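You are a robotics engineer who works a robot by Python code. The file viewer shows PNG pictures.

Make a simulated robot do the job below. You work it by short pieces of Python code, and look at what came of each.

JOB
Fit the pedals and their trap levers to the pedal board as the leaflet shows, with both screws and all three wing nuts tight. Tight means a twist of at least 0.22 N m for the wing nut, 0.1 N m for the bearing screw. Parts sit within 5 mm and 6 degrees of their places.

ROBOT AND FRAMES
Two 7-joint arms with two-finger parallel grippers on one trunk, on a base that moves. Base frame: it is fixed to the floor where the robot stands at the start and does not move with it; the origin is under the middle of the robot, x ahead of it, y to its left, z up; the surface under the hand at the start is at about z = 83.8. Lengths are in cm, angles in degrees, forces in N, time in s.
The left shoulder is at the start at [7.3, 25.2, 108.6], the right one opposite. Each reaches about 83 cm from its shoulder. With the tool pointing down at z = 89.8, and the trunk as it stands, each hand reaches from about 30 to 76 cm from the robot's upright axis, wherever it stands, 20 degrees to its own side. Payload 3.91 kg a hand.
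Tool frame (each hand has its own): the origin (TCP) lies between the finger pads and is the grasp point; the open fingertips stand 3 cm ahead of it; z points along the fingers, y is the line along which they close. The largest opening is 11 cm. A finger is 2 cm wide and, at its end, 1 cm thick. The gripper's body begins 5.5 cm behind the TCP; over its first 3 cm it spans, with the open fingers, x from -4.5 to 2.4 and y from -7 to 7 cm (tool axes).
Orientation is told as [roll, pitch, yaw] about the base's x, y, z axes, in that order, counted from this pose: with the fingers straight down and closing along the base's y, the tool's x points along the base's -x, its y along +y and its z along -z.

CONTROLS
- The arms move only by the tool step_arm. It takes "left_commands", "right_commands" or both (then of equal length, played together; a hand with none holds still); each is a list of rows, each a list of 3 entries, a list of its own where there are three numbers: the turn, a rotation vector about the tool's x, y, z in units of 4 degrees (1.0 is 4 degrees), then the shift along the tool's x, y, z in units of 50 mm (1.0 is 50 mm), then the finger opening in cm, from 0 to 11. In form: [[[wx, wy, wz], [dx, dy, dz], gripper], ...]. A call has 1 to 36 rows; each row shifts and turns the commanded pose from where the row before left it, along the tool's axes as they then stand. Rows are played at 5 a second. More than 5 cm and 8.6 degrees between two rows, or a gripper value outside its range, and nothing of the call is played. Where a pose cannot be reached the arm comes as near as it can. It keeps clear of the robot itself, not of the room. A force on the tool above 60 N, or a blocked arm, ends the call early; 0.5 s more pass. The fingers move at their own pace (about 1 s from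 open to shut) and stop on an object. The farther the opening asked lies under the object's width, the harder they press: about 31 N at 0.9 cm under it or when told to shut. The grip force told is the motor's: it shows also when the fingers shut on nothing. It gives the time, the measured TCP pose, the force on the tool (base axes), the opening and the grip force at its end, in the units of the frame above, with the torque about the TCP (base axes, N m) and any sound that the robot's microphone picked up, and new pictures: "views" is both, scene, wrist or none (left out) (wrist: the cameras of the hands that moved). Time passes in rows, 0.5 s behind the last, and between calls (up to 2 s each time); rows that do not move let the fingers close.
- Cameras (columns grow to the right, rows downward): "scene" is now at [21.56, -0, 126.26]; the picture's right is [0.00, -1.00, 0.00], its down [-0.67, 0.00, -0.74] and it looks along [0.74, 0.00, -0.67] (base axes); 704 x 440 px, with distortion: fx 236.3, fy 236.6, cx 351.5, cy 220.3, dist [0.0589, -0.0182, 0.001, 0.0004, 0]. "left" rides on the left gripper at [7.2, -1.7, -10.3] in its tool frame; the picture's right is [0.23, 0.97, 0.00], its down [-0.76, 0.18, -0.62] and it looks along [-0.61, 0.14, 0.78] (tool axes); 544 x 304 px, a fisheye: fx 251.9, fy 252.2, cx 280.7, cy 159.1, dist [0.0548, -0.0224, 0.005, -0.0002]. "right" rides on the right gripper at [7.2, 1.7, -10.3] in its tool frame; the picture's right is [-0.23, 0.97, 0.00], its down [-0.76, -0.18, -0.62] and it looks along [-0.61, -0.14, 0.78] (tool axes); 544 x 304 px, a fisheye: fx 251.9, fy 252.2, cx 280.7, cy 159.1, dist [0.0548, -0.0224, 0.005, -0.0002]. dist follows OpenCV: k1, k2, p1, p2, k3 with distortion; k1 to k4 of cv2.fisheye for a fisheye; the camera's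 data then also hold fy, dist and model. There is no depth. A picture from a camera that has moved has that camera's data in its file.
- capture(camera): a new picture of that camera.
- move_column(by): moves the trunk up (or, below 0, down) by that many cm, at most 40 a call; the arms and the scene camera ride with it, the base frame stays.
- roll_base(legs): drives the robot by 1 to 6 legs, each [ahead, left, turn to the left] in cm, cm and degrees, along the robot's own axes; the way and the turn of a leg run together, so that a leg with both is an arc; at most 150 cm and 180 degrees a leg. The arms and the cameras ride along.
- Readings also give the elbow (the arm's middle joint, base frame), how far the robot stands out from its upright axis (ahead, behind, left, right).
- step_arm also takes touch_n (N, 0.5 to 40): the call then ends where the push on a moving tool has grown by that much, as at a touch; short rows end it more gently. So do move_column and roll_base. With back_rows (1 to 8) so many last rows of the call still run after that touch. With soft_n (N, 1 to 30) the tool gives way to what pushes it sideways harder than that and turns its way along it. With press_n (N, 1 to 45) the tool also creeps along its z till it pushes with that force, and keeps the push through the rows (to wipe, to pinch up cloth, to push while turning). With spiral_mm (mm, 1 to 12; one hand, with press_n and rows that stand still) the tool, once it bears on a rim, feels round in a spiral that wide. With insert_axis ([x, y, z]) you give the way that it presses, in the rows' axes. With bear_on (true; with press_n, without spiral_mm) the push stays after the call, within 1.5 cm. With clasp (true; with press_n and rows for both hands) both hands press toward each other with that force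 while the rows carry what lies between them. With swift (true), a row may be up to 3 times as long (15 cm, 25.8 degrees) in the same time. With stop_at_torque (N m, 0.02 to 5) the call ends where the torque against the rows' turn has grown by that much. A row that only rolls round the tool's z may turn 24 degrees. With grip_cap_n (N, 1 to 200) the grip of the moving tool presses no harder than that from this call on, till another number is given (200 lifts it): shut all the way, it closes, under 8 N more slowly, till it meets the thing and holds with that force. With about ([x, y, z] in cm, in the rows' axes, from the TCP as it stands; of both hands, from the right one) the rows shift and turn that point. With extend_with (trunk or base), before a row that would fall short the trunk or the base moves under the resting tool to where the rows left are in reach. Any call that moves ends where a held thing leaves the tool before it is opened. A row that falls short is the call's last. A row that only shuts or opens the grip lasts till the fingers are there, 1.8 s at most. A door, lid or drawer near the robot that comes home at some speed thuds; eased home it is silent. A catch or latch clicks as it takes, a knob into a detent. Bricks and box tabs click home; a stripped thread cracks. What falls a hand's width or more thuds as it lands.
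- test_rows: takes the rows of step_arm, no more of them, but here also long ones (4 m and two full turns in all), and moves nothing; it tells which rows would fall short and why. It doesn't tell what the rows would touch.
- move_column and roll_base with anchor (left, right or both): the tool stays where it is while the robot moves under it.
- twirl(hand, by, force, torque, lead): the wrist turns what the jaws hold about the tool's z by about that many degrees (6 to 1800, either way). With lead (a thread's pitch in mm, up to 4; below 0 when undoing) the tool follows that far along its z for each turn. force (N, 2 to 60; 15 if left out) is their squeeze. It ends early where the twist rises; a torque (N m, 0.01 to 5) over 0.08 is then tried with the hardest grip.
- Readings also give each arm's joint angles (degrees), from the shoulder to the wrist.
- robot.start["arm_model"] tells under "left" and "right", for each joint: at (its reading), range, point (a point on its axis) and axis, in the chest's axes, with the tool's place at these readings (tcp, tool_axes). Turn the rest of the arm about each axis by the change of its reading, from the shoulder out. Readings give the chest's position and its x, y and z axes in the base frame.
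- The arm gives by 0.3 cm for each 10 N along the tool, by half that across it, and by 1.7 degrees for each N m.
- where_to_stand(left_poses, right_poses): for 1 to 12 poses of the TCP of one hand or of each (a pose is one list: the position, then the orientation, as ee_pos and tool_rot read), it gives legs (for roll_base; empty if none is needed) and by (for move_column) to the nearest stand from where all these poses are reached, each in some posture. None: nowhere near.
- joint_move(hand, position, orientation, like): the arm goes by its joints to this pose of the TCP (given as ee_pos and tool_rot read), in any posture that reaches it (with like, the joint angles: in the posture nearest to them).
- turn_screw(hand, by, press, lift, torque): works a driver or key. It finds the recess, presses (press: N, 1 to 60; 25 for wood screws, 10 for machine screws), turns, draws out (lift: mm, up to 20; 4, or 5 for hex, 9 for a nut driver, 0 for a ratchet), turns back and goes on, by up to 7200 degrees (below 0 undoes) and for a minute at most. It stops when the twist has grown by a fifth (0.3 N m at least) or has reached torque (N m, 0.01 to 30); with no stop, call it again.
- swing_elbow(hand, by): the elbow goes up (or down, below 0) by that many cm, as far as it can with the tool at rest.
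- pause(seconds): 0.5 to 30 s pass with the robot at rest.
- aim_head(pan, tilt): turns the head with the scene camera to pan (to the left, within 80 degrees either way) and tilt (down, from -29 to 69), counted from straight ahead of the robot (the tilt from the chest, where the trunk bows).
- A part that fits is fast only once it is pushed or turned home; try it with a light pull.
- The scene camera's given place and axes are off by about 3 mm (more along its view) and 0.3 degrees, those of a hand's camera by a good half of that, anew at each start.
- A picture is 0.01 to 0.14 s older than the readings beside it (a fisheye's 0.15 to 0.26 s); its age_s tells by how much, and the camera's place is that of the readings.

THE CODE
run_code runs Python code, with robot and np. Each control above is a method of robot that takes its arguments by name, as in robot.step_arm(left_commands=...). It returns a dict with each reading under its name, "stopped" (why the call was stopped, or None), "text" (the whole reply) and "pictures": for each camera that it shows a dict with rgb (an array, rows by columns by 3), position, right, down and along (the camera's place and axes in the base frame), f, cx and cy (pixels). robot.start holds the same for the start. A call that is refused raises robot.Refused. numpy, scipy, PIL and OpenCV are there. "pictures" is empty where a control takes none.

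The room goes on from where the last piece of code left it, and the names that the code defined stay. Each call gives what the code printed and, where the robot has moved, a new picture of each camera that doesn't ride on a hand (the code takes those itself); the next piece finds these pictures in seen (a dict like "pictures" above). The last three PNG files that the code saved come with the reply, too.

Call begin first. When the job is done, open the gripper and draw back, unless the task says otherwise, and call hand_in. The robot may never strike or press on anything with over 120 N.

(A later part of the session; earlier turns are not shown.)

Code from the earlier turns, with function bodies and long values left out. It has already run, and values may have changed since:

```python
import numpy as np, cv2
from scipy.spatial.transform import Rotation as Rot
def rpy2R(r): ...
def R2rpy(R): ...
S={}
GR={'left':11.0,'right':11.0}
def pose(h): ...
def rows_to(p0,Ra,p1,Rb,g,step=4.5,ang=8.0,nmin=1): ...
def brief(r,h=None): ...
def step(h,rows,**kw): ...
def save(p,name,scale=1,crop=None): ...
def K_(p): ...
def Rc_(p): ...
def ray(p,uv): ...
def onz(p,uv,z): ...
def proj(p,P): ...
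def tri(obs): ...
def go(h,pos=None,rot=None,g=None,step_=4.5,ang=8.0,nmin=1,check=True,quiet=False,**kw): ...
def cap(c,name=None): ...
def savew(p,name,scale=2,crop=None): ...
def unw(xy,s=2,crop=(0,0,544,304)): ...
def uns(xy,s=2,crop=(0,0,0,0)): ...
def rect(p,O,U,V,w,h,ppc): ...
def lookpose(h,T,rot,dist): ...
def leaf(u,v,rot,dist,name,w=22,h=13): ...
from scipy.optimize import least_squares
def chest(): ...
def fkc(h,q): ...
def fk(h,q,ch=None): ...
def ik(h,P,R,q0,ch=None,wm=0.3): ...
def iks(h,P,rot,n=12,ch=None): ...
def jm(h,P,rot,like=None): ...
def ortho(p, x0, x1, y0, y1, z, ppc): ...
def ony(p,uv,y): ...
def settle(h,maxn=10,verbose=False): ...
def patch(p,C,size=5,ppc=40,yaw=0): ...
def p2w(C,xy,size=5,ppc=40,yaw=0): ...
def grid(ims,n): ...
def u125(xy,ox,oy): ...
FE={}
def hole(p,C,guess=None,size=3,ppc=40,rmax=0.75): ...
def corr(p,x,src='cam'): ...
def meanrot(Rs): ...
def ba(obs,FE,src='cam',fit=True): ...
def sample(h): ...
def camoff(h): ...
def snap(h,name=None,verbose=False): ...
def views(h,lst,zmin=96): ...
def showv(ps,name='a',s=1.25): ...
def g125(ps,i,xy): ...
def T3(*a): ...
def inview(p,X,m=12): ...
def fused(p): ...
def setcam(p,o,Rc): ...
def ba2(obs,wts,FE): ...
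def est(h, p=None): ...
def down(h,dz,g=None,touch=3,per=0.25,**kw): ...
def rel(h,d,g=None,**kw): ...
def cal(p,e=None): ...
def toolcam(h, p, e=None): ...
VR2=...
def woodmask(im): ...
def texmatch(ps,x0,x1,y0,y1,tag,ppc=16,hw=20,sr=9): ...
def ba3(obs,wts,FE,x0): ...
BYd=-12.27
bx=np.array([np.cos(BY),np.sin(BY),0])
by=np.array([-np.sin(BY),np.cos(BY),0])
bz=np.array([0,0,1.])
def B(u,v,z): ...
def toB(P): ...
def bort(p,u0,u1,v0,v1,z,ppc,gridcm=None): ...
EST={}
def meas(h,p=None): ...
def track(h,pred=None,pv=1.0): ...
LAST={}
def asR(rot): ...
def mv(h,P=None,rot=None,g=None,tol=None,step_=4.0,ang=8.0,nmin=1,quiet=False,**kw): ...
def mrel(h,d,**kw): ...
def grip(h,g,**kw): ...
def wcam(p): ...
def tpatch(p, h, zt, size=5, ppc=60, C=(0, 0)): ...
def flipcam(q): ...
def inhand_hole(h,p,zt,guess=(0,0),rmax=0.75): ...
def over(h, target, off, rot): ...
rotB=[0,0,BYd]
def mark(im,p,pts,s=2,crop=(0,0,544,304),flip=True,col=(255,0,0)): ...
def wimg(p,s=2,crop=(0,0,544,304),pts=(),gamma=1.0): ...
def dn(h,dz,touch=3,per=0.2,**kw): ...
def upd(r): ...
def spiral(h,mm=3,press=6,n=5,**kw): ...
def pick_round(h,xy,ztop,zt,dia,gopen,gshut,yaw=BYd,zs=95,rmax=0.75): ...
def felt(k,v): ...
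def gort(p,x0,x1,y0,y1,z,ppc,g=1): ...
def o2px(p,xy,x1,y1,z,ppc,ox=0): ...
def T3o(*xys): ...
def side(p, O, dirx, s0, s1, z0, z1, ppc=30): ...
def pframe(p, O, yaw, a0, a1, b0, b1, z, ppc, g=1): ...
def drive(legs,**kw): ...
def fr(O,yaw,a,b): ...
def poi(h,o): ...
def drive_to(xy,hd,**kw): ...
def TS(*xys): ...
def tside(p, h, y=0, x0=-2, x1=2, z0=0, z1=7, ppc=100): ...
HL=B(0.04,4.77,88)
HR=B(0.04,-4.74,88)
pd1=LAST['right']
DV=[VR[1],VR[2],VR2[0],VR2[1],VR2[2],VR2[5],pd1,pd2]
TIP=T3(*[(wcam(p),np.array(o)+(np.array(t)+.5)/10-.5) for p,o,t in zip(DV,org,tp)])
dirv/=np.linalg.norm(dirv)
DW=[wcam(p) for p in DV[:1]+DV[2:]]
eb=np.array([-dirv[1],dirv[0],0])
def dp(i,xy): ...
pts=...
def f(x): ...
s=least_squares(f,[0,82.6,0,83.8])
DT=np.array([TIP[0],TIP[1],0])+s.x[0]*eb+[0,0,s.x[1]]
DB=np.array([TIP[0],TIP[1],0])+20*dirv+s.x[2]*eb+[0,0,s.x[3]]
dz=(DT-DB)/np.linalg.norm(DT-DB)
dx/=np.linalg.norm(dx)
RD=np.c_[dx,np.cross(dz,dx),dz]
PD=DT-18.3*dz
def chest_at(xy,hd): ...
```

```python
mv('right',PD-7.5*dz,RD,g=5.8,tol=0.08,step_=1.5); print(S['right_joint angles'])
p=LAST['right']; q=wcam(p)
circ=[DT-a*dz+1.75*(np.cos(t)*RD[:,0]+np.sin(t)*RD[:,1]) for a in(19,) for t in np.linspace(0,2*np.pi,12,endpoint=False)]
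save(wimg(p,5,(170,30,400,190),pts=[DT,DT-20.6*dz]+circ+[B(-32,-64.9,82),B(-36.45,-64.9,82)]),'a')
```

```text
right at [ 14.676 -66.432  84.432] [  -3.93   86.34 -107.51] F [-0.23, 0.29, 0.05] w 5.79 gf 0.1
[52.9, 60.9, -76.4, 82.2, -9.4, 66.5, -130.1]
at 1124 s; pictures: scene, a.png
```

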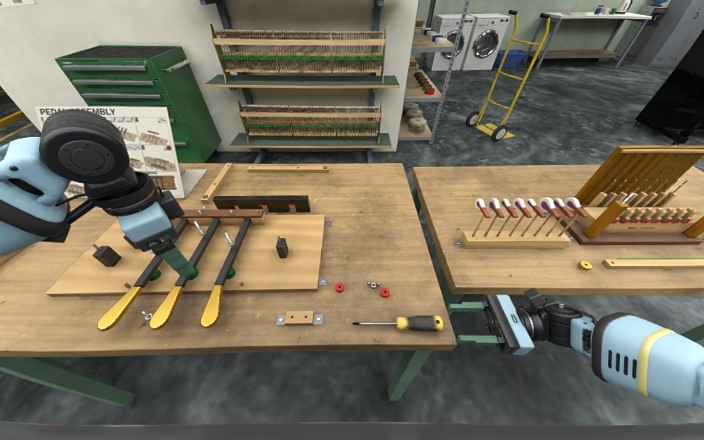

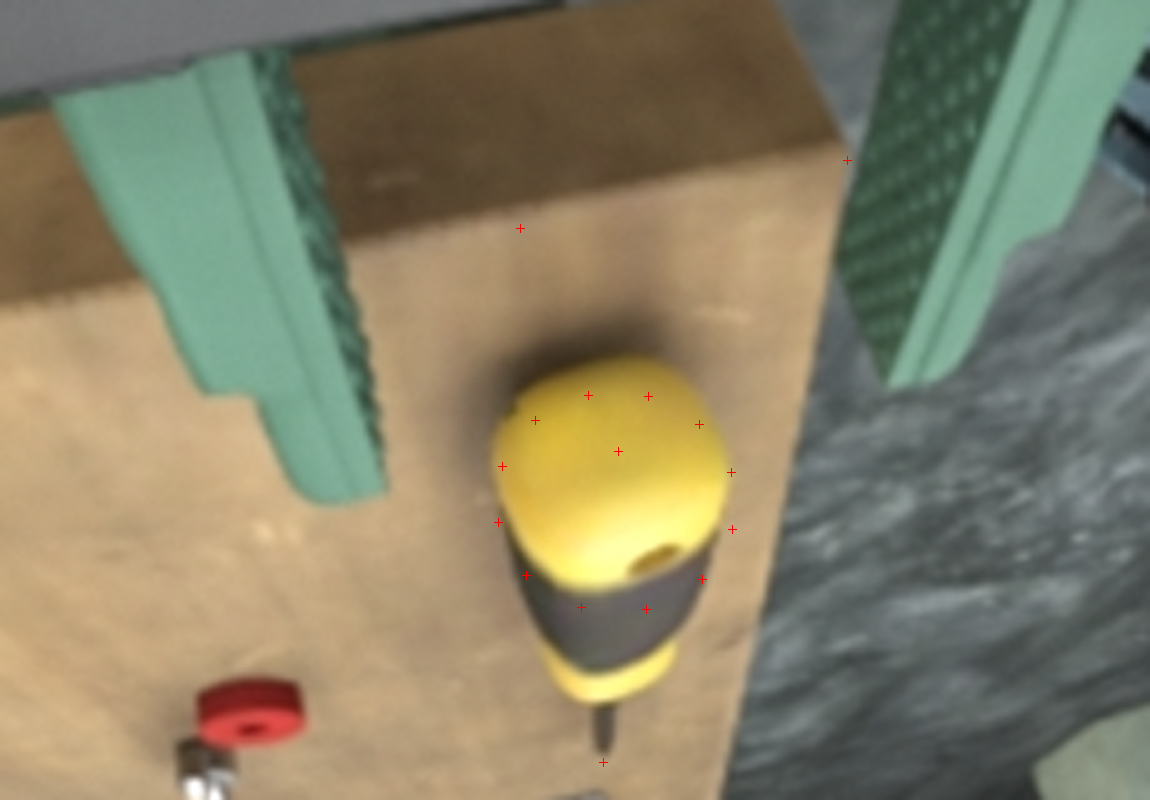

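```python
mv('right',PD-3*dz+[0,0,-0.08],RD,g=5.8,step_=0.8,touch_n=4)
mv('right',PD-0.3*dz+[0,0,-0.08],RD,g=5.8,step_=0.3,touch_n=3,tol=0.1)
p=LAST['right']; q=wcam(p)
circ=[DT-a*dz+1.75*(np.cos(t)*RD[:,0]+np.sin(t)*RD[:,1]) for a in(19,) for t in np.linspace(0,2*np.pi,12,endpoint=False)]
save(wimg(p,4,(120,10,420,200),pts=[DT,DT-20.6*dz]+circ+[B(-32,-64.9,82),B(-36.45,-64.9,82),FE['r3'],FE['r2']]),'a')
```

```text
right at [ 15.731 -62.118  83.958] [  4.89  86.38 -98.7 ] F [0.07, 0.3, -0.01] w 5.79 gf 0.1
right at [ 16.405 -59.413  83.875] [  -3.53   86.45 -107.07] F [-0.11, 0.08, 0.1] w 5.79 gf 0.1
at 1145 s; pictures: scene, a.png
```

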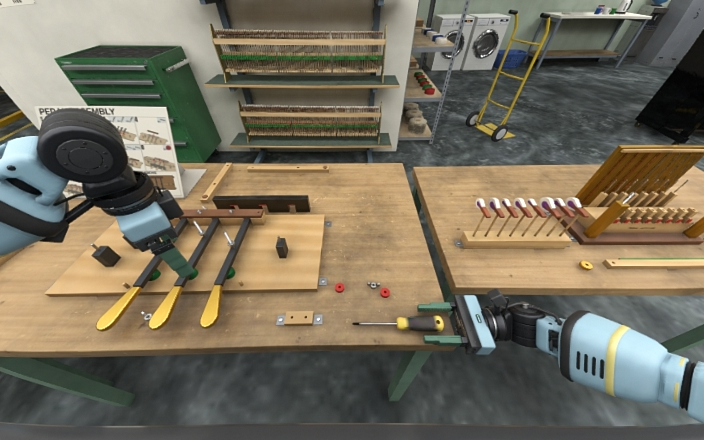

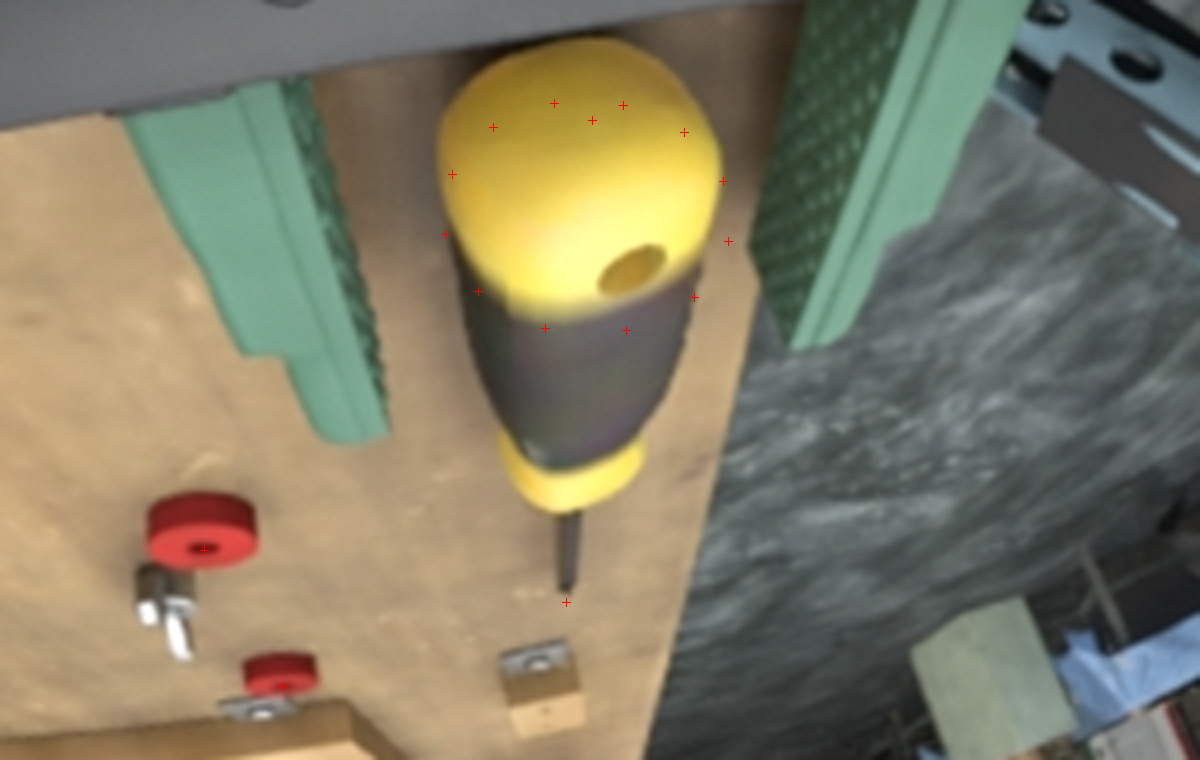

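```python
DT2=DT.copy(); DT2[2]=82.62; dz2=(DT2-DB)/np.linalg.norm(DT2-DB); dx=np.array([0,0,1.])-dz2*dz2[2]; dx/=np.linalg.norm(dx); RD2=np.c_[dx,np.cross(dz2,dx),dz2]
PD2=DT2-18.55*dz2+0.04*bx
mv('right',PD2,RD2,step_=0.3,tol=0.1,touch_n=4)
grip('right',4.2); grip('right',0); PDG=EST['right'][0].copy(); RDG=EST['right'][1].copy(); print(PDG,S['right_moment'])
a=wimg(LAST['right'],3,(150,10,390,200))
mrel('right',[0,0,2],step_=0.5); mrel('right',[0,0,5],step_=1.5)
p=LAST['right']; q=toolcam('right',p)
b=wimg(p,3,(150,10,390,200)); mark(b,q,[[0,0,18.55],[0,0,8.4]],3,(150,10,390,200))
save(np.hstack([a,b]),'a')
```

```text
right at [ 16.418 -59.424  83.955] [  4.38  85.92 -99.72] F [0.0, 0.19, 0.04] w 5.79 gf 0.0
grip 4.19 0.0 [0.06, -0.03, -0.04] None
grip 3.25 31.2 [-0.26, -0.07, -0.24] None
[ 16.404 -59.441  83.975] [-0.02, 0.03, 0.03]
right at [ 16.383 -59.509  85.986] [  4.63  86.09 -99.39] F [0.03, 0.02, -1.3] w 3.25 gf 30.4
right at [ 16.383 -59.384  90.936] [  4.51  86.15 -99.56] F [0.03, 0.12, -0.9] w 3.25 gf 30.5
at 1165 s; pictures: scene, a.png
```

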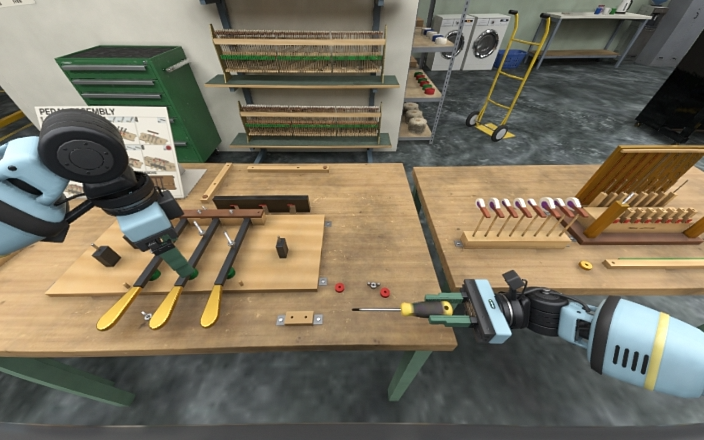

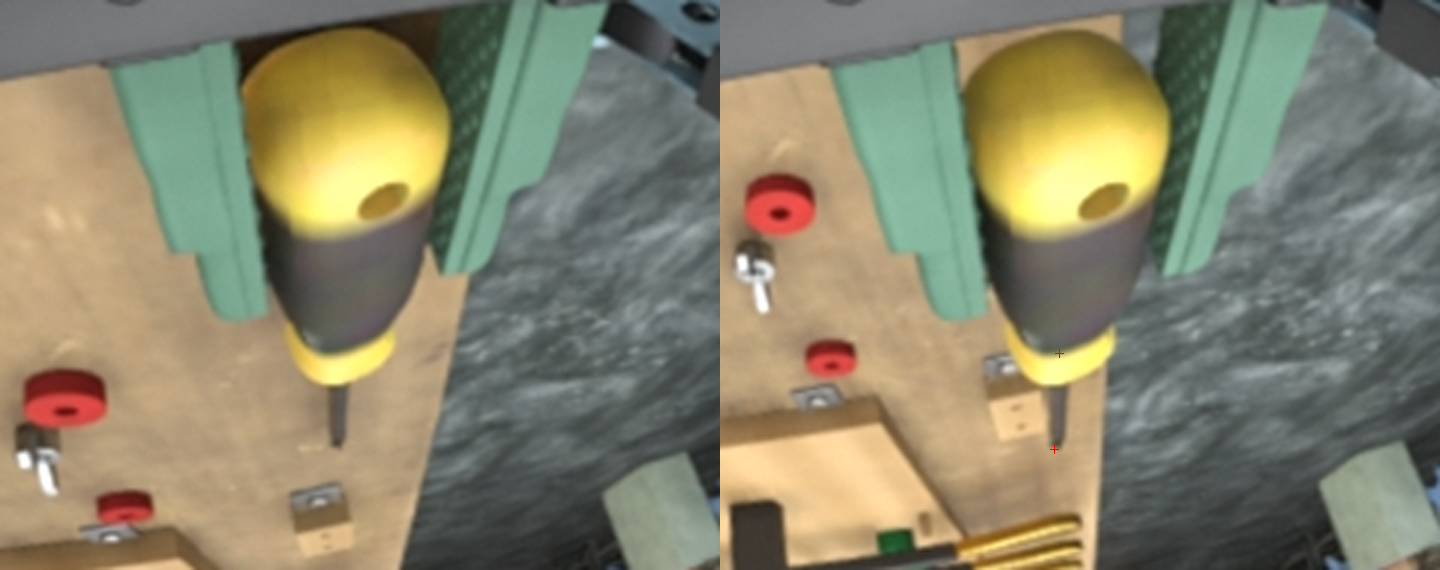

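```python
for uv in [(-55,3),(-57,4)]:
    ch=chest_at(B(*uv,0),BYd); print(uv)
    for P in (HL+[0,0,19.5],HR+[0,0,19.5],B(-8,-10,116)):
        for q,m,el in iks('right',P,[0,0,-102],n=1,ch=ch): print('   ',q.round(0),round(m),toB(el).round(0))
mrel('right',[0,0,12],step_=3,quiet=True)
mv('right',B(-26,-58,112),[0,45,-103],step_=3,ang=6); print(S['right_joint angles'])
mv('right',B(-20,-55,116),[0,0,-102.3],step_=3,ang=6); print(S['right_joint angles'])
```

```text
(-55, 3)
    [120.   1. -99.  62. -75.  88. -31.] 24 [-18. -20. 127.]
    [ 122.   17. -100.   76.  -76.   87.  -33.] 28 [-19. -29. 127.]
    [133.  31. -98.  97. -68.  92. -25.] 23 [-23. -37. 133.]
(-57, 4)
    [120.   0. -99.  56. -76.  89. -36.] 23 [-20. -19. 126.]
    [ 121.   16. -101.   70.  -76.   87.  -37.] 28 [-21. -28. 127.]
    [133.  30. -99.  93. -69.  92. -29.] 23 [-25. -36. 133.]
right at [ 23.295 -58.511 111.814] [  -0.05   45.3  -103.18] F [0.09, 0.14, -0.74] w 3.25 gf 31.3
[111.7, 59.7, -85.4, 112.5, -56.7, 60.3, -42.8]
right at [ 30.033 -56.888 116.047] [  -0.07   -0.36 -102.23] F [0.01, 0.51, -0.57] w 3.25 gf 30.9
[130.4, 27.9, -96.8, 88.5, -70.9, 94.5, -30.4]
at 1177 s; pictures: scene
```

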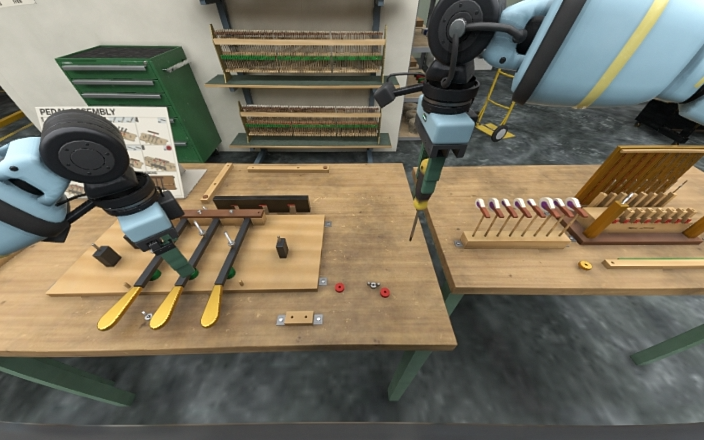

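```python
drive_to(B(-70,6,0),BYd); drive_to(B(-55.5,6,0),BYd)
tipo=np.array([0,-0.1,18.5])
mv('right',over('right',HR+[0,0,9],tipo,rotB),rotB,quiet=True); print(S['right_joint angles'])
mv('right',over('right',HR+[0,0,2.2],tipo,rotB),rotB,tol=0.1,step_=2)
mv('left',B(-3,28,102),[0,-30,BYd-90],g=9,quiet=True)
mv('left',B(0,8,96),[0,-40,BYd-90],g=9)
pl=LAST['left']; track('right',EST['right'][:2],0.04**2); pr=LAST['right']
save(np.hstack([wimg(pl,5,(200,20,340,150)),wimg(pr,5,(210,0,350,130))]),'a')
save(np.hstack([side(wcam(pl),HR,bx,-2,2,86,94,100),side(wcam(pr),HR,-by,-2,2,86,94,100)]),'b')
```

```text
None [-5.96, 13.08, -12.4] [-3.79, 12.65, 121.3] [42.74, 34.85, 105.05] [40.31, -10.79, 116.08] [-0.6, 0.0, -1.1]
None [7.85, 9.81, -12.6] [10.3, 9.47, 121.38] [56.91, 31.89, 105.1] [54.43, -13.74, 116.13] [0.8, -0.2, -0.2]
[123.3, 18.4, -89.9, 71.4, -78.1, 99.1, -126.1]
right at [ 60.192 -11.969 108.741] [  0.27  -0.06 -12.44] F [-0.01, 0.25, -0.99] w 3.25 gf 31.1
left at [62.724  0.388 96.157] [  -0.55  -40.25 -101.87] F [0.31, 0.3, 0.08] w 9.01 gf 0.0
at 1211 s; pictures: scene, a.png, b.png
```

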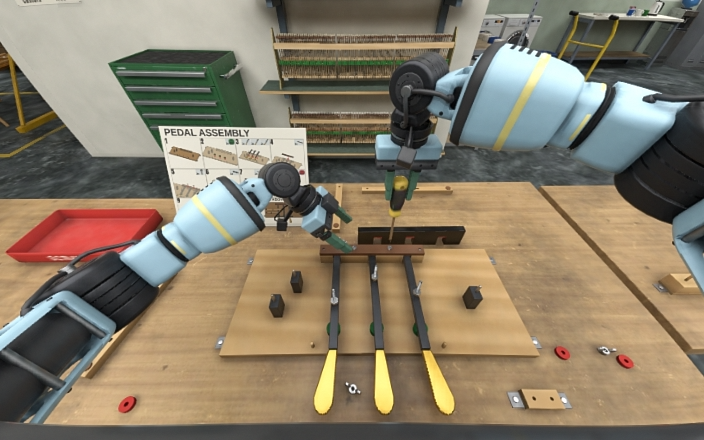

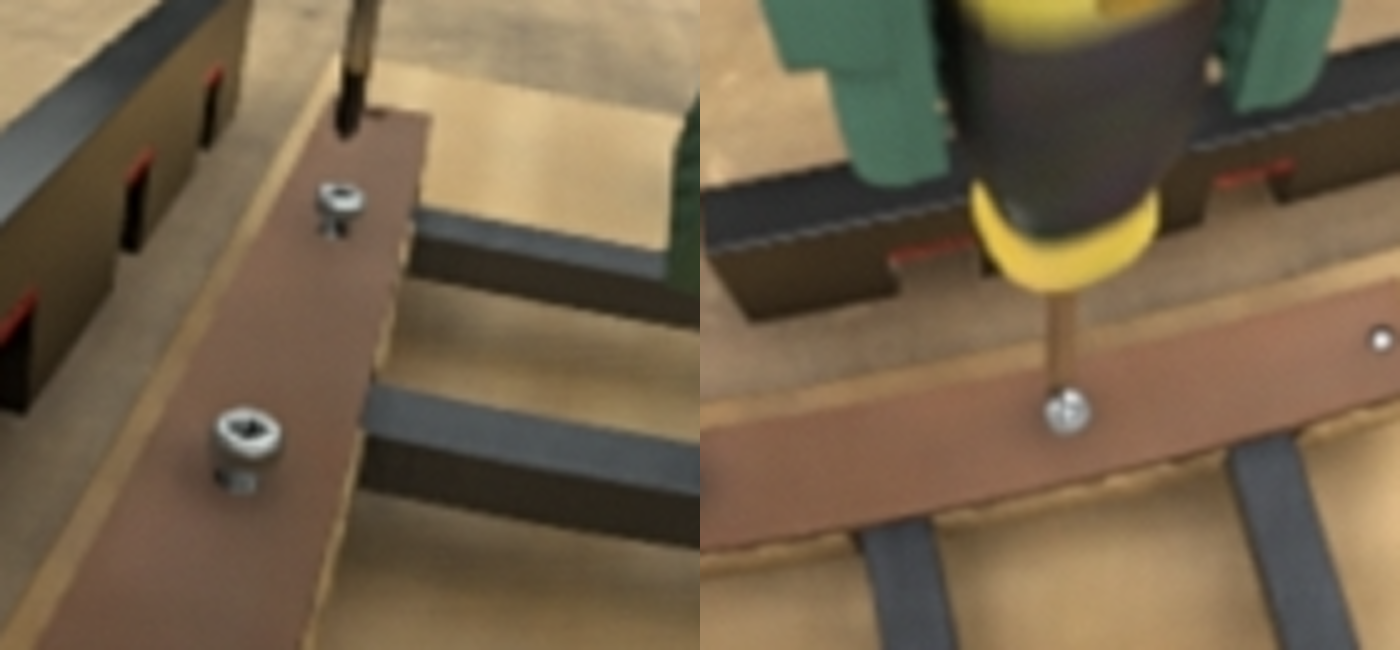

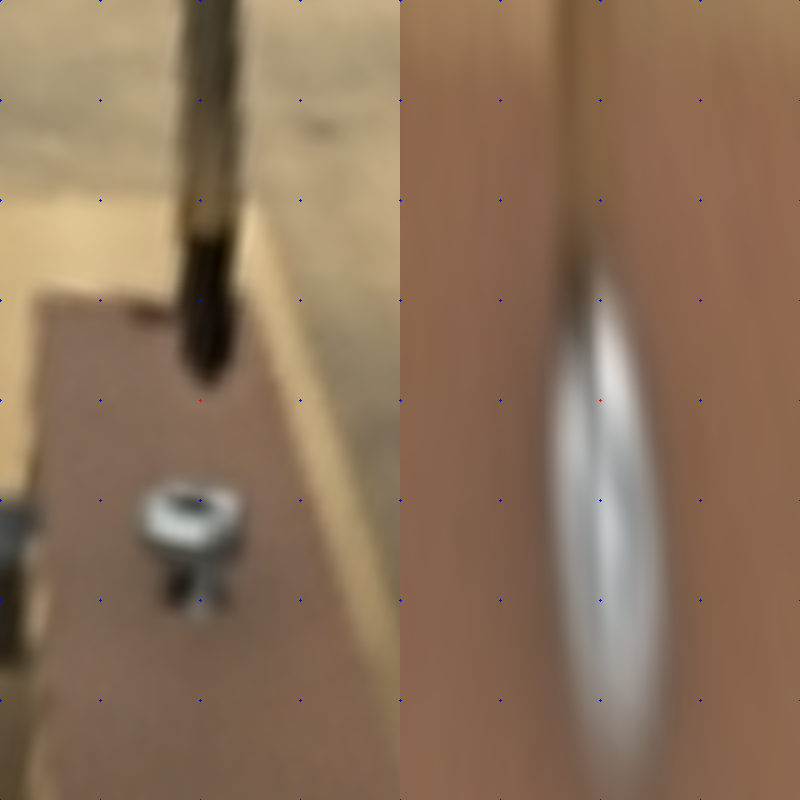

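```python
mrel('right',-0.15*bx-0.2*by-0.6*bz,step_=0.4,tol=0.08)
pl=snap('left'); pr=LAST['right']
save(np.hstack([side(wcam(pl),HR,bx,-2,2,87,93,100),side(wcam(pr),HR,-by,-2,2,87,97,60)[:600],]),'b')
save(wimg(pr,8,(250,25,310,85)),'a')
```

```text
right at [ 60.028 -12.123 108.139] [  0.29   0.   -12.43] F [0.15, -0.03, -1.29] w 3.24 gf 30.8
at 1214 s; pictures: scene, b.png, a.png
```

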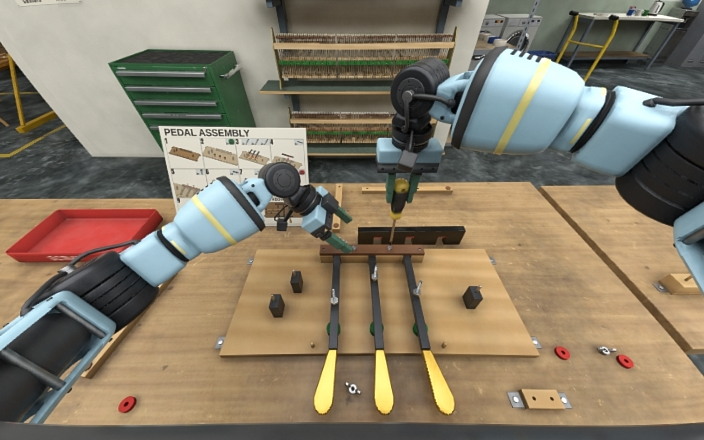

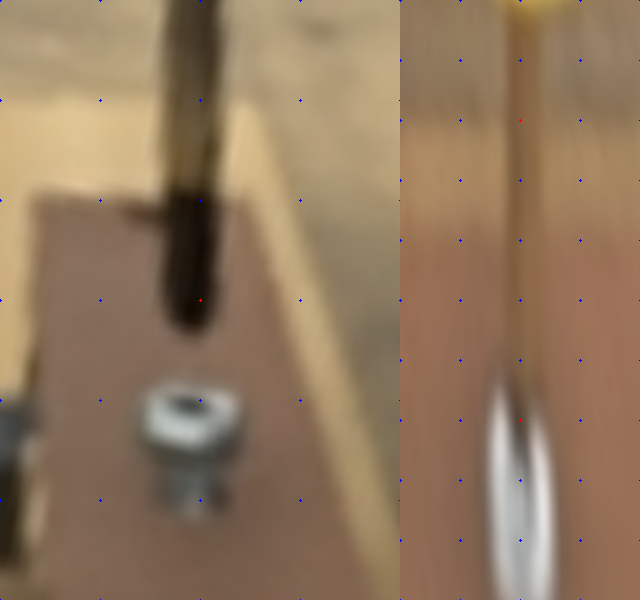

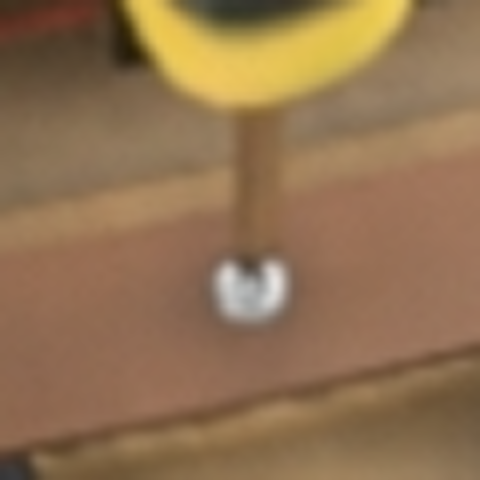

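```python
r=upd(robot.turn_screw(hand='right',by=3600,press=10,lift=4,torque=0.2)); EST.pop('right',None)
print(r['stopped']); brief(r,'right'); print(r['right_joint angles'])
pl=snap('left')
save(np.hstack([side(wcam(pl),HR,bx,-2,2,87,93,100),wimg(pl,5,(200,20,340,140))]),'b')
```

```text
!! turned : 868.0
None
t=1275.9 stopped=None
 right: pos [60.07, -12.3, 107.37] rot [-0.2, 0.0, 93.6] F [0.1, 0.2, -1.3] M [0.02, -0.03, -0.02] w 3.24 gf 30.9
[107.9, 20.6, -79.2, 77.4, -92.9, 100.1, 130.3]
at 1277 s; pictures: scene, b.png
```

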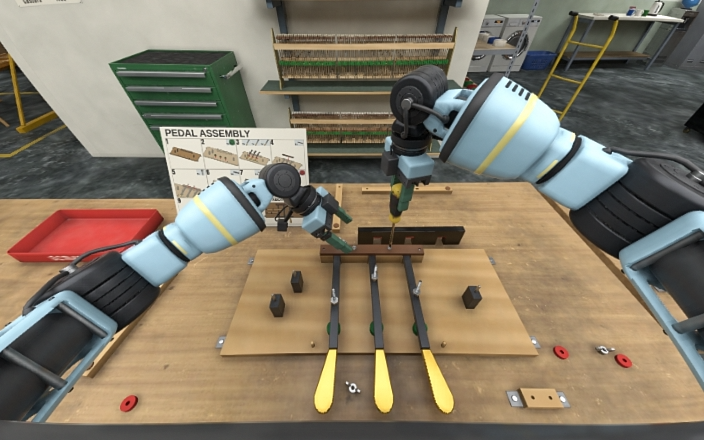

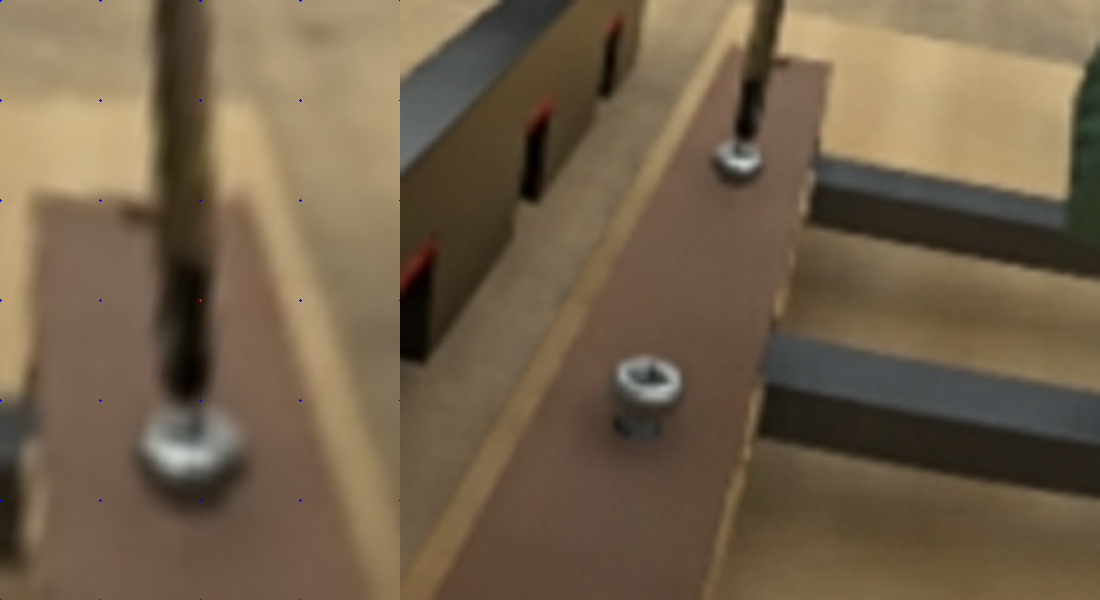

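```python
mrel('right',[0,0,0.15],quiet=True)
r=upd(robot.turn_screw(hand='right',by=3600,press=10,lift=4,torque=0.2)); EST.pop('right',None)
print(r['stopped']); brief(r,'right'); print(r['right_joint angles'])
pl=snap('left')
save(np.hstack([side(wcam(pl),HR,bx,-2,2,87,93,100),wimg(pl,5,(200,20,340,140))]),'b')
```

```text
!! turned : 536.0
None
t=1327.6 stopped=None
 right: pos [60.0, -12.22, 107.21] rot [-0.3, 0.0, 93.4] F [0.4, 0.0, -0.1] M [0.02, -0.02, 0.04] w 3.23 gf 31.2
[104.3, 19.9, -74.4, 77.4, -96.9, 102.9, 130.3]
at 1329 s; pictures: scene, b.png
```

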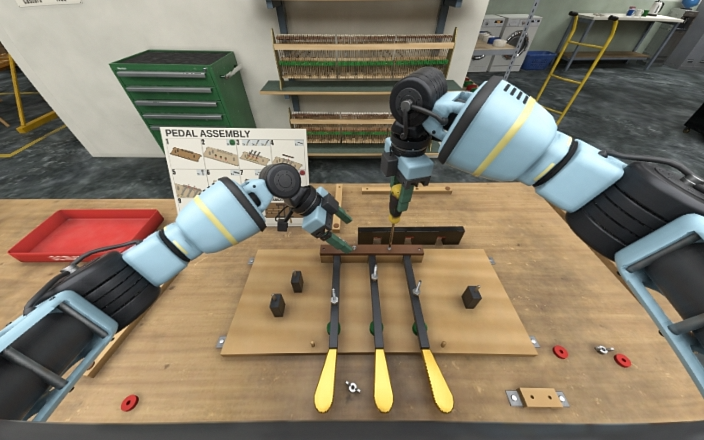

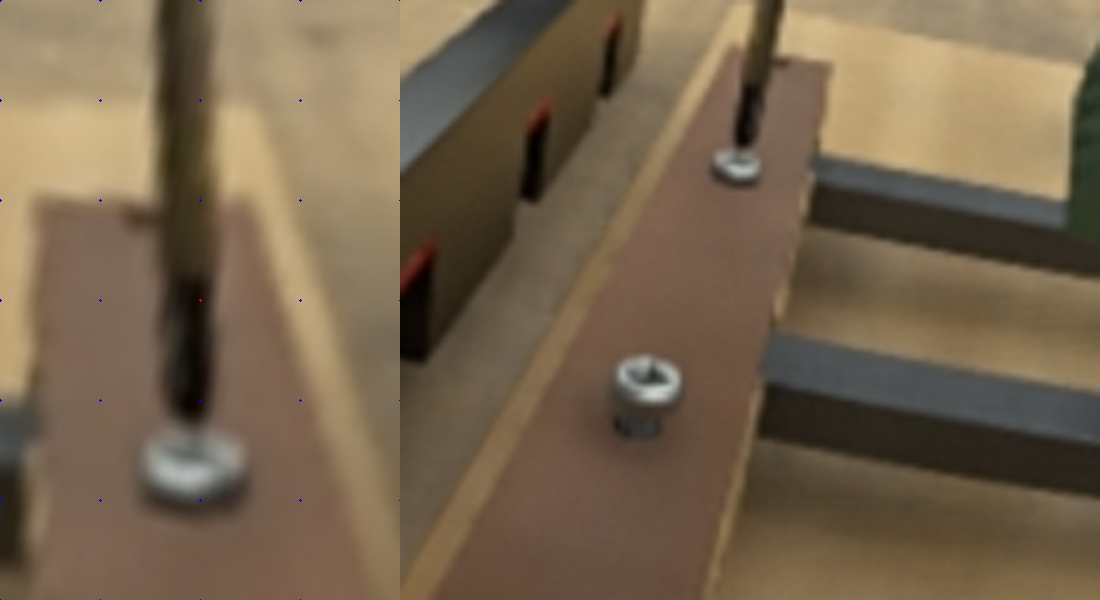

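```python
mrel('right',[0,0,0.15],quiet=True)
r=upd(robot.turn_screw(hand='right',by=3600,press=10,lift=4,torque=0.2)); EST.pop('right',None)
print(r['stopped']); brief(r,'right'); print(r['right_joint angles'])
pl=snap('left')
save(np.hstack([side(wcam(pl),HR,bx,-2,2,87,93,100),wimg(pl,5,(200,20,340,140))]),'b')
```

```text
!! turned : 27.0
the twist has grown
t=1375.9 stopped=the twist has grown
 right: pos [59.98, -12.0, 106.64] rot [0.4, 0.5, -138.2] F [0.3, 0.5, -1.9] M [0.06, 0.03, -0.01] w 3.23 gf 31.2
[105.7, 20.3, -77.4, 77.9, -95.3, 100.4, 2.3]
at 1379 s; pictures: scene, b.png
```

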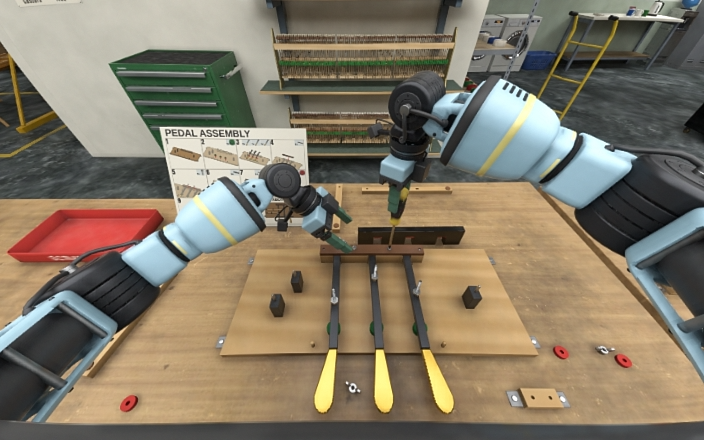

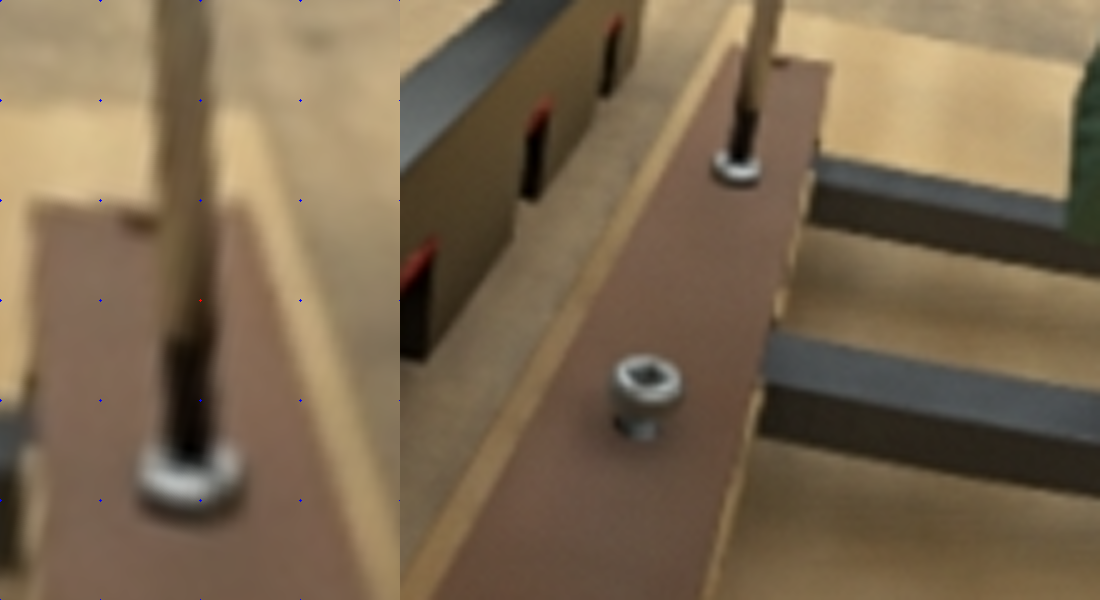

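```python
def torque_test(h,target,press=10,d=0.5,maxdeg=30,lead=0):
    tot=0; out=[]
    r=step(h,[[[0,0,0],[0,0,0],GR[h]]]*4,press_n=press,bear_on=True); print('press',r[h+'_force'],r[h+'_moment'],r[h+'_ee_pos'])
    while tot<maxdeg:
        r=step(h,[[[0,0,d/4],[0,0,0],GR[h]]],press_n=press,bear_on=True); tot+=d
        m=r[h+'_moment'][2]; out.append((tot,m,r[h+'_tool_rot'][2],r[h+'_force'][2]))
        if m>=target: break
    print(out)
    ms=[upd(robot.pause(seconds=0.5))[h+'_moment'][2] for i in range(4)]; print('held',ms,S[h+'_mean force'],S[h+'_ee_pos'])
    return out
o=torque_test('right',0.17,maxdeg=20)
```

```text
!! right_still pressing with : 10
press [-1.0, -0.4, 10.8] [-0.07, 0.18, 0.04] [60.0, -11.99, 106.64]
   !! right_still pressing with : 10
   !! right_still pressing with : 10
   !! right_still pressing with : 10
   !! right_still pressing with : 10
[(0.5, 0.08, -138.6, 8.8), (1.0, 0.1, -138.7, 9.3), (1.5, 0.1, -139.2, 9.1), (2.0, 0.2, -139.6, 9.2)]
   !! right_still pressing with : 10
   !! right_still pressing with : 10
   !! right_still pressing with : 10
   !! right_still pressing with : 10
held [0.1, 0.09, 0.11, 0.11] [-1.34, 0.07, 8.8] [60.02, -11.91, 106.68]
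at 1385 s; pictures: scene
```

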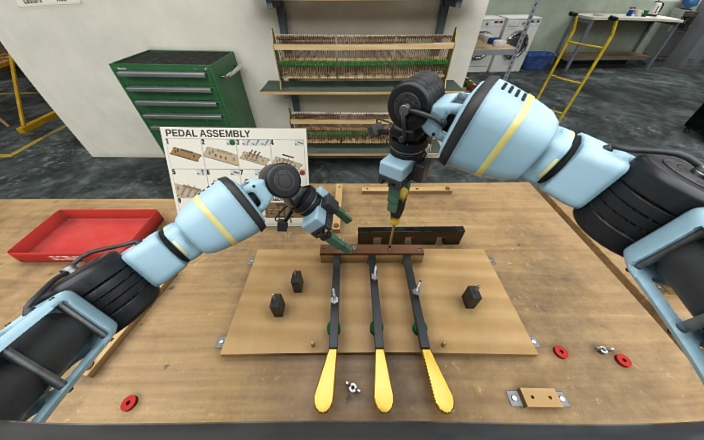

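```python
def upd(r):
    for k,v in r.items():
        if k not in('pictures','text'):
            S[k]=v
            if k not in robot.start and 'joints allow' not in k and 'mean' not in k and 'still pressing' not in k and not k.startswith('stopped in row'): print('   !!',k,':',v)
    return r
def torque_test(h,target,press=10,d=1.0,maxdeg=30):
    tot=0
    while tot<maxdeg:
        r=step(h,[[[0,0,d/4],[0,0,0],GR[h]]],press_n=press,bear_on=True); tot+=d
        ms=[r[h+'_moment'][2]]+[upd(robot.pause(seconds=0.5))[h+'_moment'][2] for i in range(3)]
        print(tot,ms,round(np.mean(ms[1:]),3),S[h+'_tool_rot'],S[h+'_ee_pos'][2],S[h+'_mean force'])
        if np.mean(ms[1:])>=target: break
torque_test('right',0.18,maxdeg=10)
```

```text
1.0 [0.19, 0.1, 0.14, 0.06] 0.1 [0.7, 0.6, -140.7] 106.68 [-0.93, -0.46, 8.81]
2.0 [0.18, 0.17, 0.13, 0.12] 0.14 [0.6, 0.5, -141.7] 106.68 [-0.82, -0.45, 8.98]
3.0 [0.2, 0.17, 0.15, 0.11] 0.143 [0.9, 0.5, -142.4] 106.68 [-0.4, -0.24, 8.91]
4.0 [0.19, 0.12, 0.08, 0.06] 0.087 [0.6, 0.4, -143.7] 106.62 [-0.59, 0.05, 9.09]
5.0 [0.21, 0.15, 0.13, 0.13] 0.137 [0.5, 0.7, -144.7] 106.62 [-0.1, -0.37, 9.13]
6.0 [0.21, 0.13, 0.13, 0.15] 0.137 [0.7, 0.6, -145.4] 106.62 [-0.67, -0.04, 8.99]
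7.0 [0.23, 0.14, 0.13, 0.09] 0.12 [0.4, 0.4, -146.7] 106.74 [-0.36, 0.2, 8.89]
8.0 [0.24, 0.18, 0.12, 0.16] 0.153 [0.4, 0.4, -147.8] 106.74 [-0.51, -0.33, 9.15]
9.0 [0.22, 0.22, 0.19, 0.2] 0.203 [0.3, 1.0, -148.5] 106.72 [-0.51, 0.09, 8.5]
at 1404 s; pictures: scene
```

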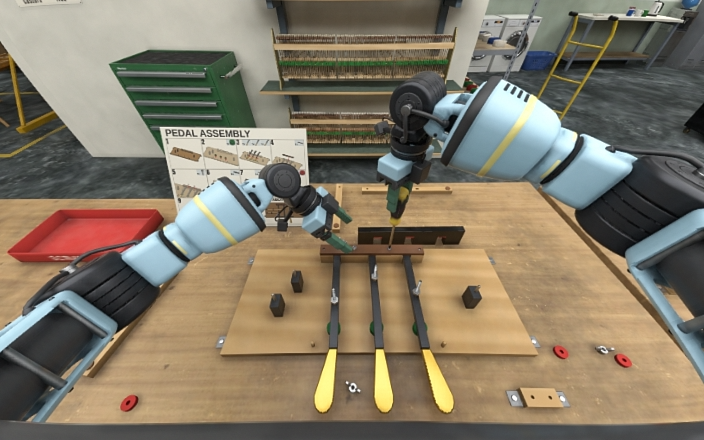

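```python
step('right',[[[0,0,-0.2],[0,0,0],0]]); step('right',[[[0,0,0],[0,0,-0.06],0]]*6); EST.pop('right',None)
track('right'); mrel('right',[0,0,1.5],quiet=True)
mv('left',B(0,17,96.5),[0,-40,BYd-90],g=9,quiet=True)
tipo=np.array([-0.15,0.1,18.5])
mv('right',None,[0,0,-75],quiet=True)
mv('right',over('right',HL+[0,0,3.5],tipo,rotB),rotB,quiet=True); print(S['right_joint angles'])
mv('right',over('right',HL+[0,0,1.7],tipo,rotB),rotB,tol=0.1,step_=1)
pl=snap('left'); pr=LAST['right']
save(np.hstack([side(wcam(pl),HL,bx,-2,2,87,93,100),side(wcam(pr),HL,-by,-2,2,87,97,60)[:600],wimg(pr,10,(250,25,310,85))]),'b')
```

```text
[110.9, 5.0, -78.8, 63.5, -92.5, 101.6, -121.8]
right at [ 62.039  -2.891 108.169] [ -0.1    0.32 -12.26] F [0.01, -0.06, -0.69] w 3.23 gf 30.7
at 1434 s; pictures: scene, b.png
```

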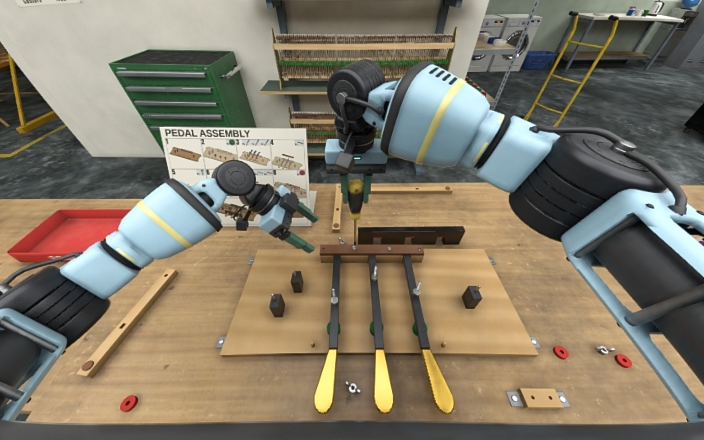

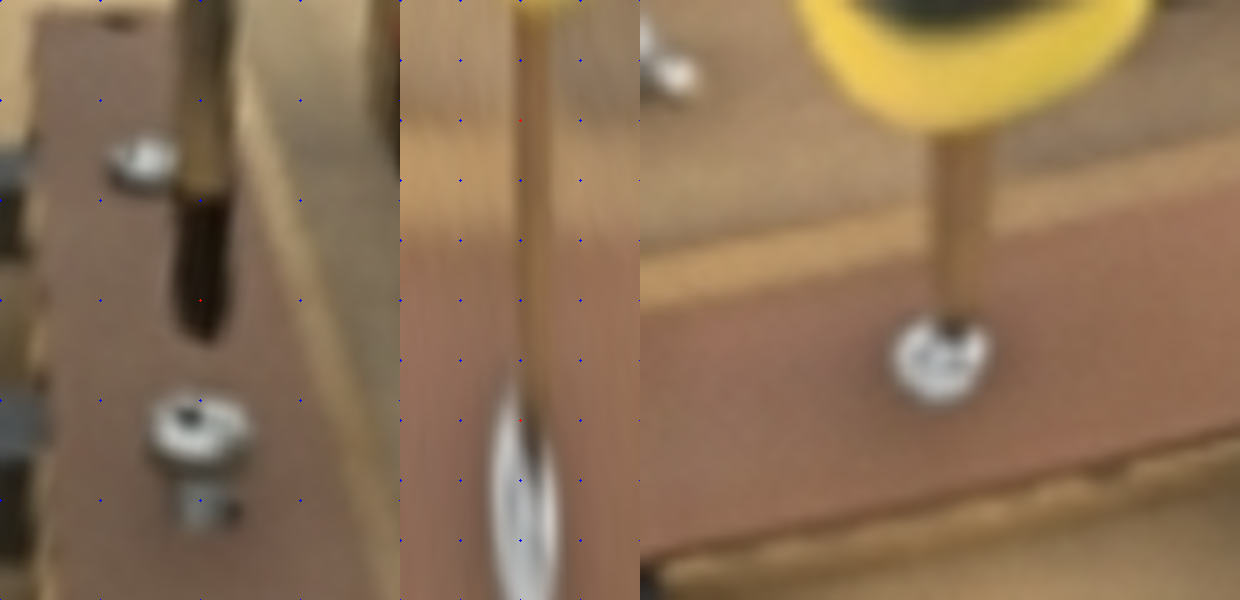

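```python
mrel('right',0.15*by-0.03*bx,quiet=True)
def drive_screw(H):
    r=upd(robot.turn_screw(hand='right',by=3600,press=10,lift=4,torque=0.2)); EST.pop('right',None)
    brief(r,'right'); pl=snap('left')
    save(np.hstack([side(wcam(pl),H,bx,-2,2,87,93,100),wimg(pl,5,(200,20,340,140))]),'b'); return r
r=drive_screw(HL)
```

```text
!! turned : 343.0
t=1497.1 stopped=None
 right: pos [62.09, -2.74, 107.56] rot [-0.1, 0.9, 93.4] F [0.4, -1.3, -1.0] M [0.01, -0.02, 0.01] w 3.22 gf 31.1
at 1500 s; pictures: scene, b.png
```

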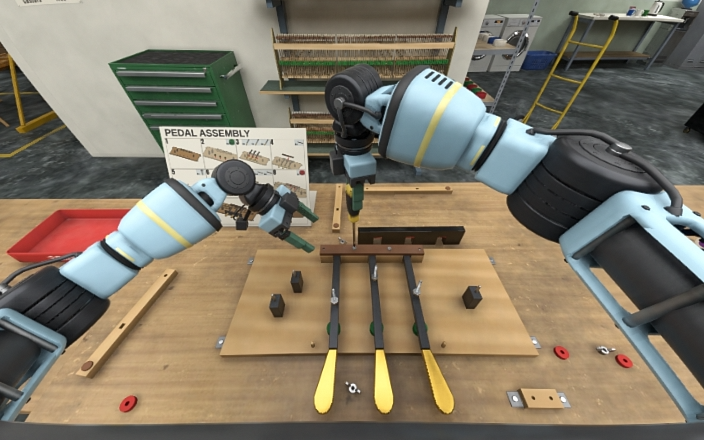

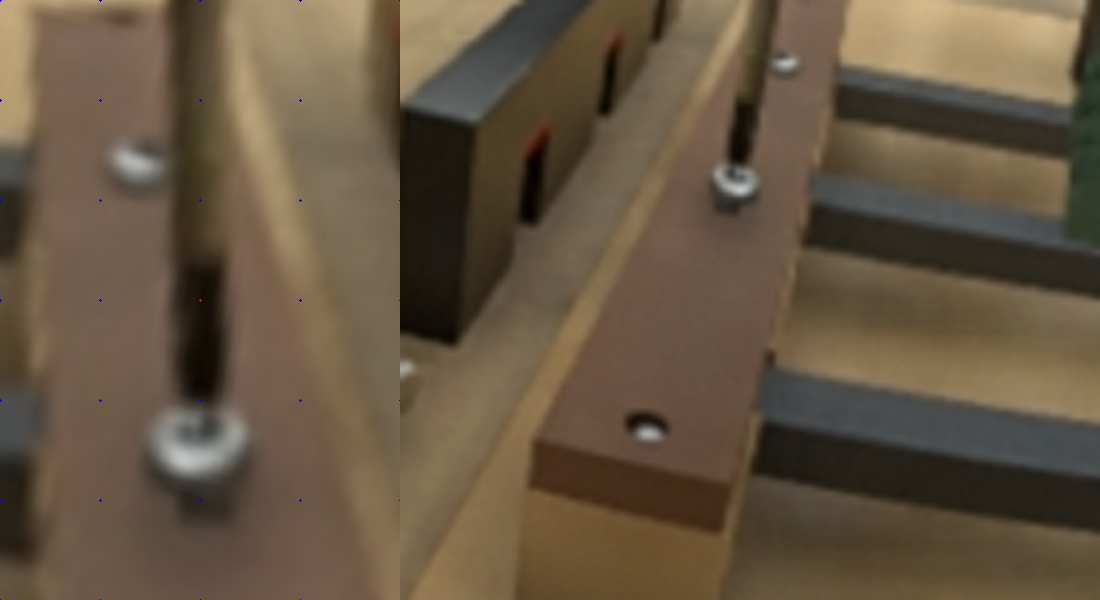

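```python
for i in range(2):
    mrel('right',[0,0,0.15],quiet=True)
    r=drive_screw(HL)
    if r['stopped']: break
```

```text
!! turned : 111.0
t=1551.2 stopped=None
 right: pos [62.08, -2.77, 107.42] rot [0.1, 0.7, 83.5] F [0.1, 0.4, -1.0] M [-0.01, 0.0, -0.08] w 3.23 gf 30.7
   !! turned : 171.0
t=1606.4 stopped=None
 right: pos [62.11, -2.93, 107.26] rot [-0.1, 0.6, 89.2] F [-0.8, 0.0, -0.6] M [-0.02, 0.0, 0.0] w 3.23 gf 30.8
at 1608 s; pictures: scene, b.png
```

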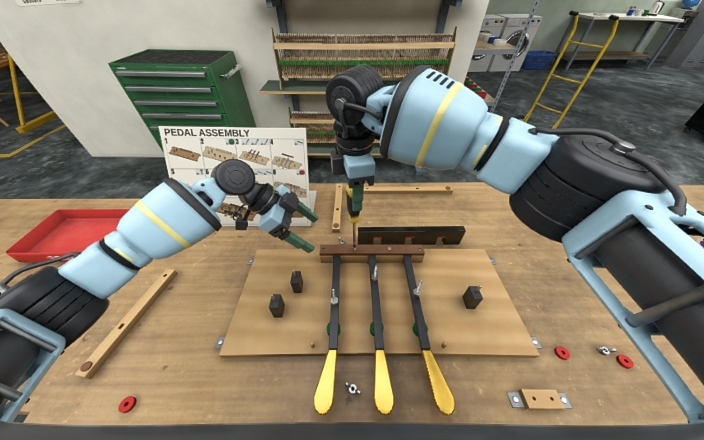

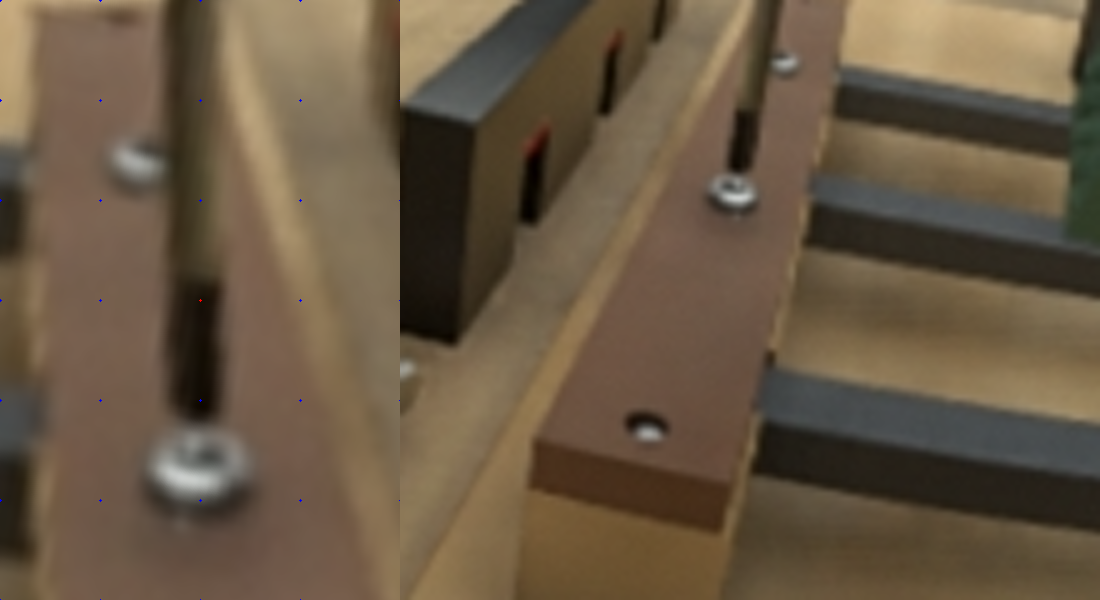

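```python
for i in range(2):
    mrel('right',[0,0,0.15],quiet=True)
    r=drive_screw(HL)
    if r['stopped']: break
```

```text
!! turned : 118.0
t=1661.8 stopped=the twist has grown
 right: pos [62.14, -2.75, 106.66] rot [0.1, 0.6, 130.9] F [0.4, -0.6, -1.7] M [0.01, -0.04, 0.03] w 3.22 gf 31.2
at 1664 s; pictures: scene, b.png
```

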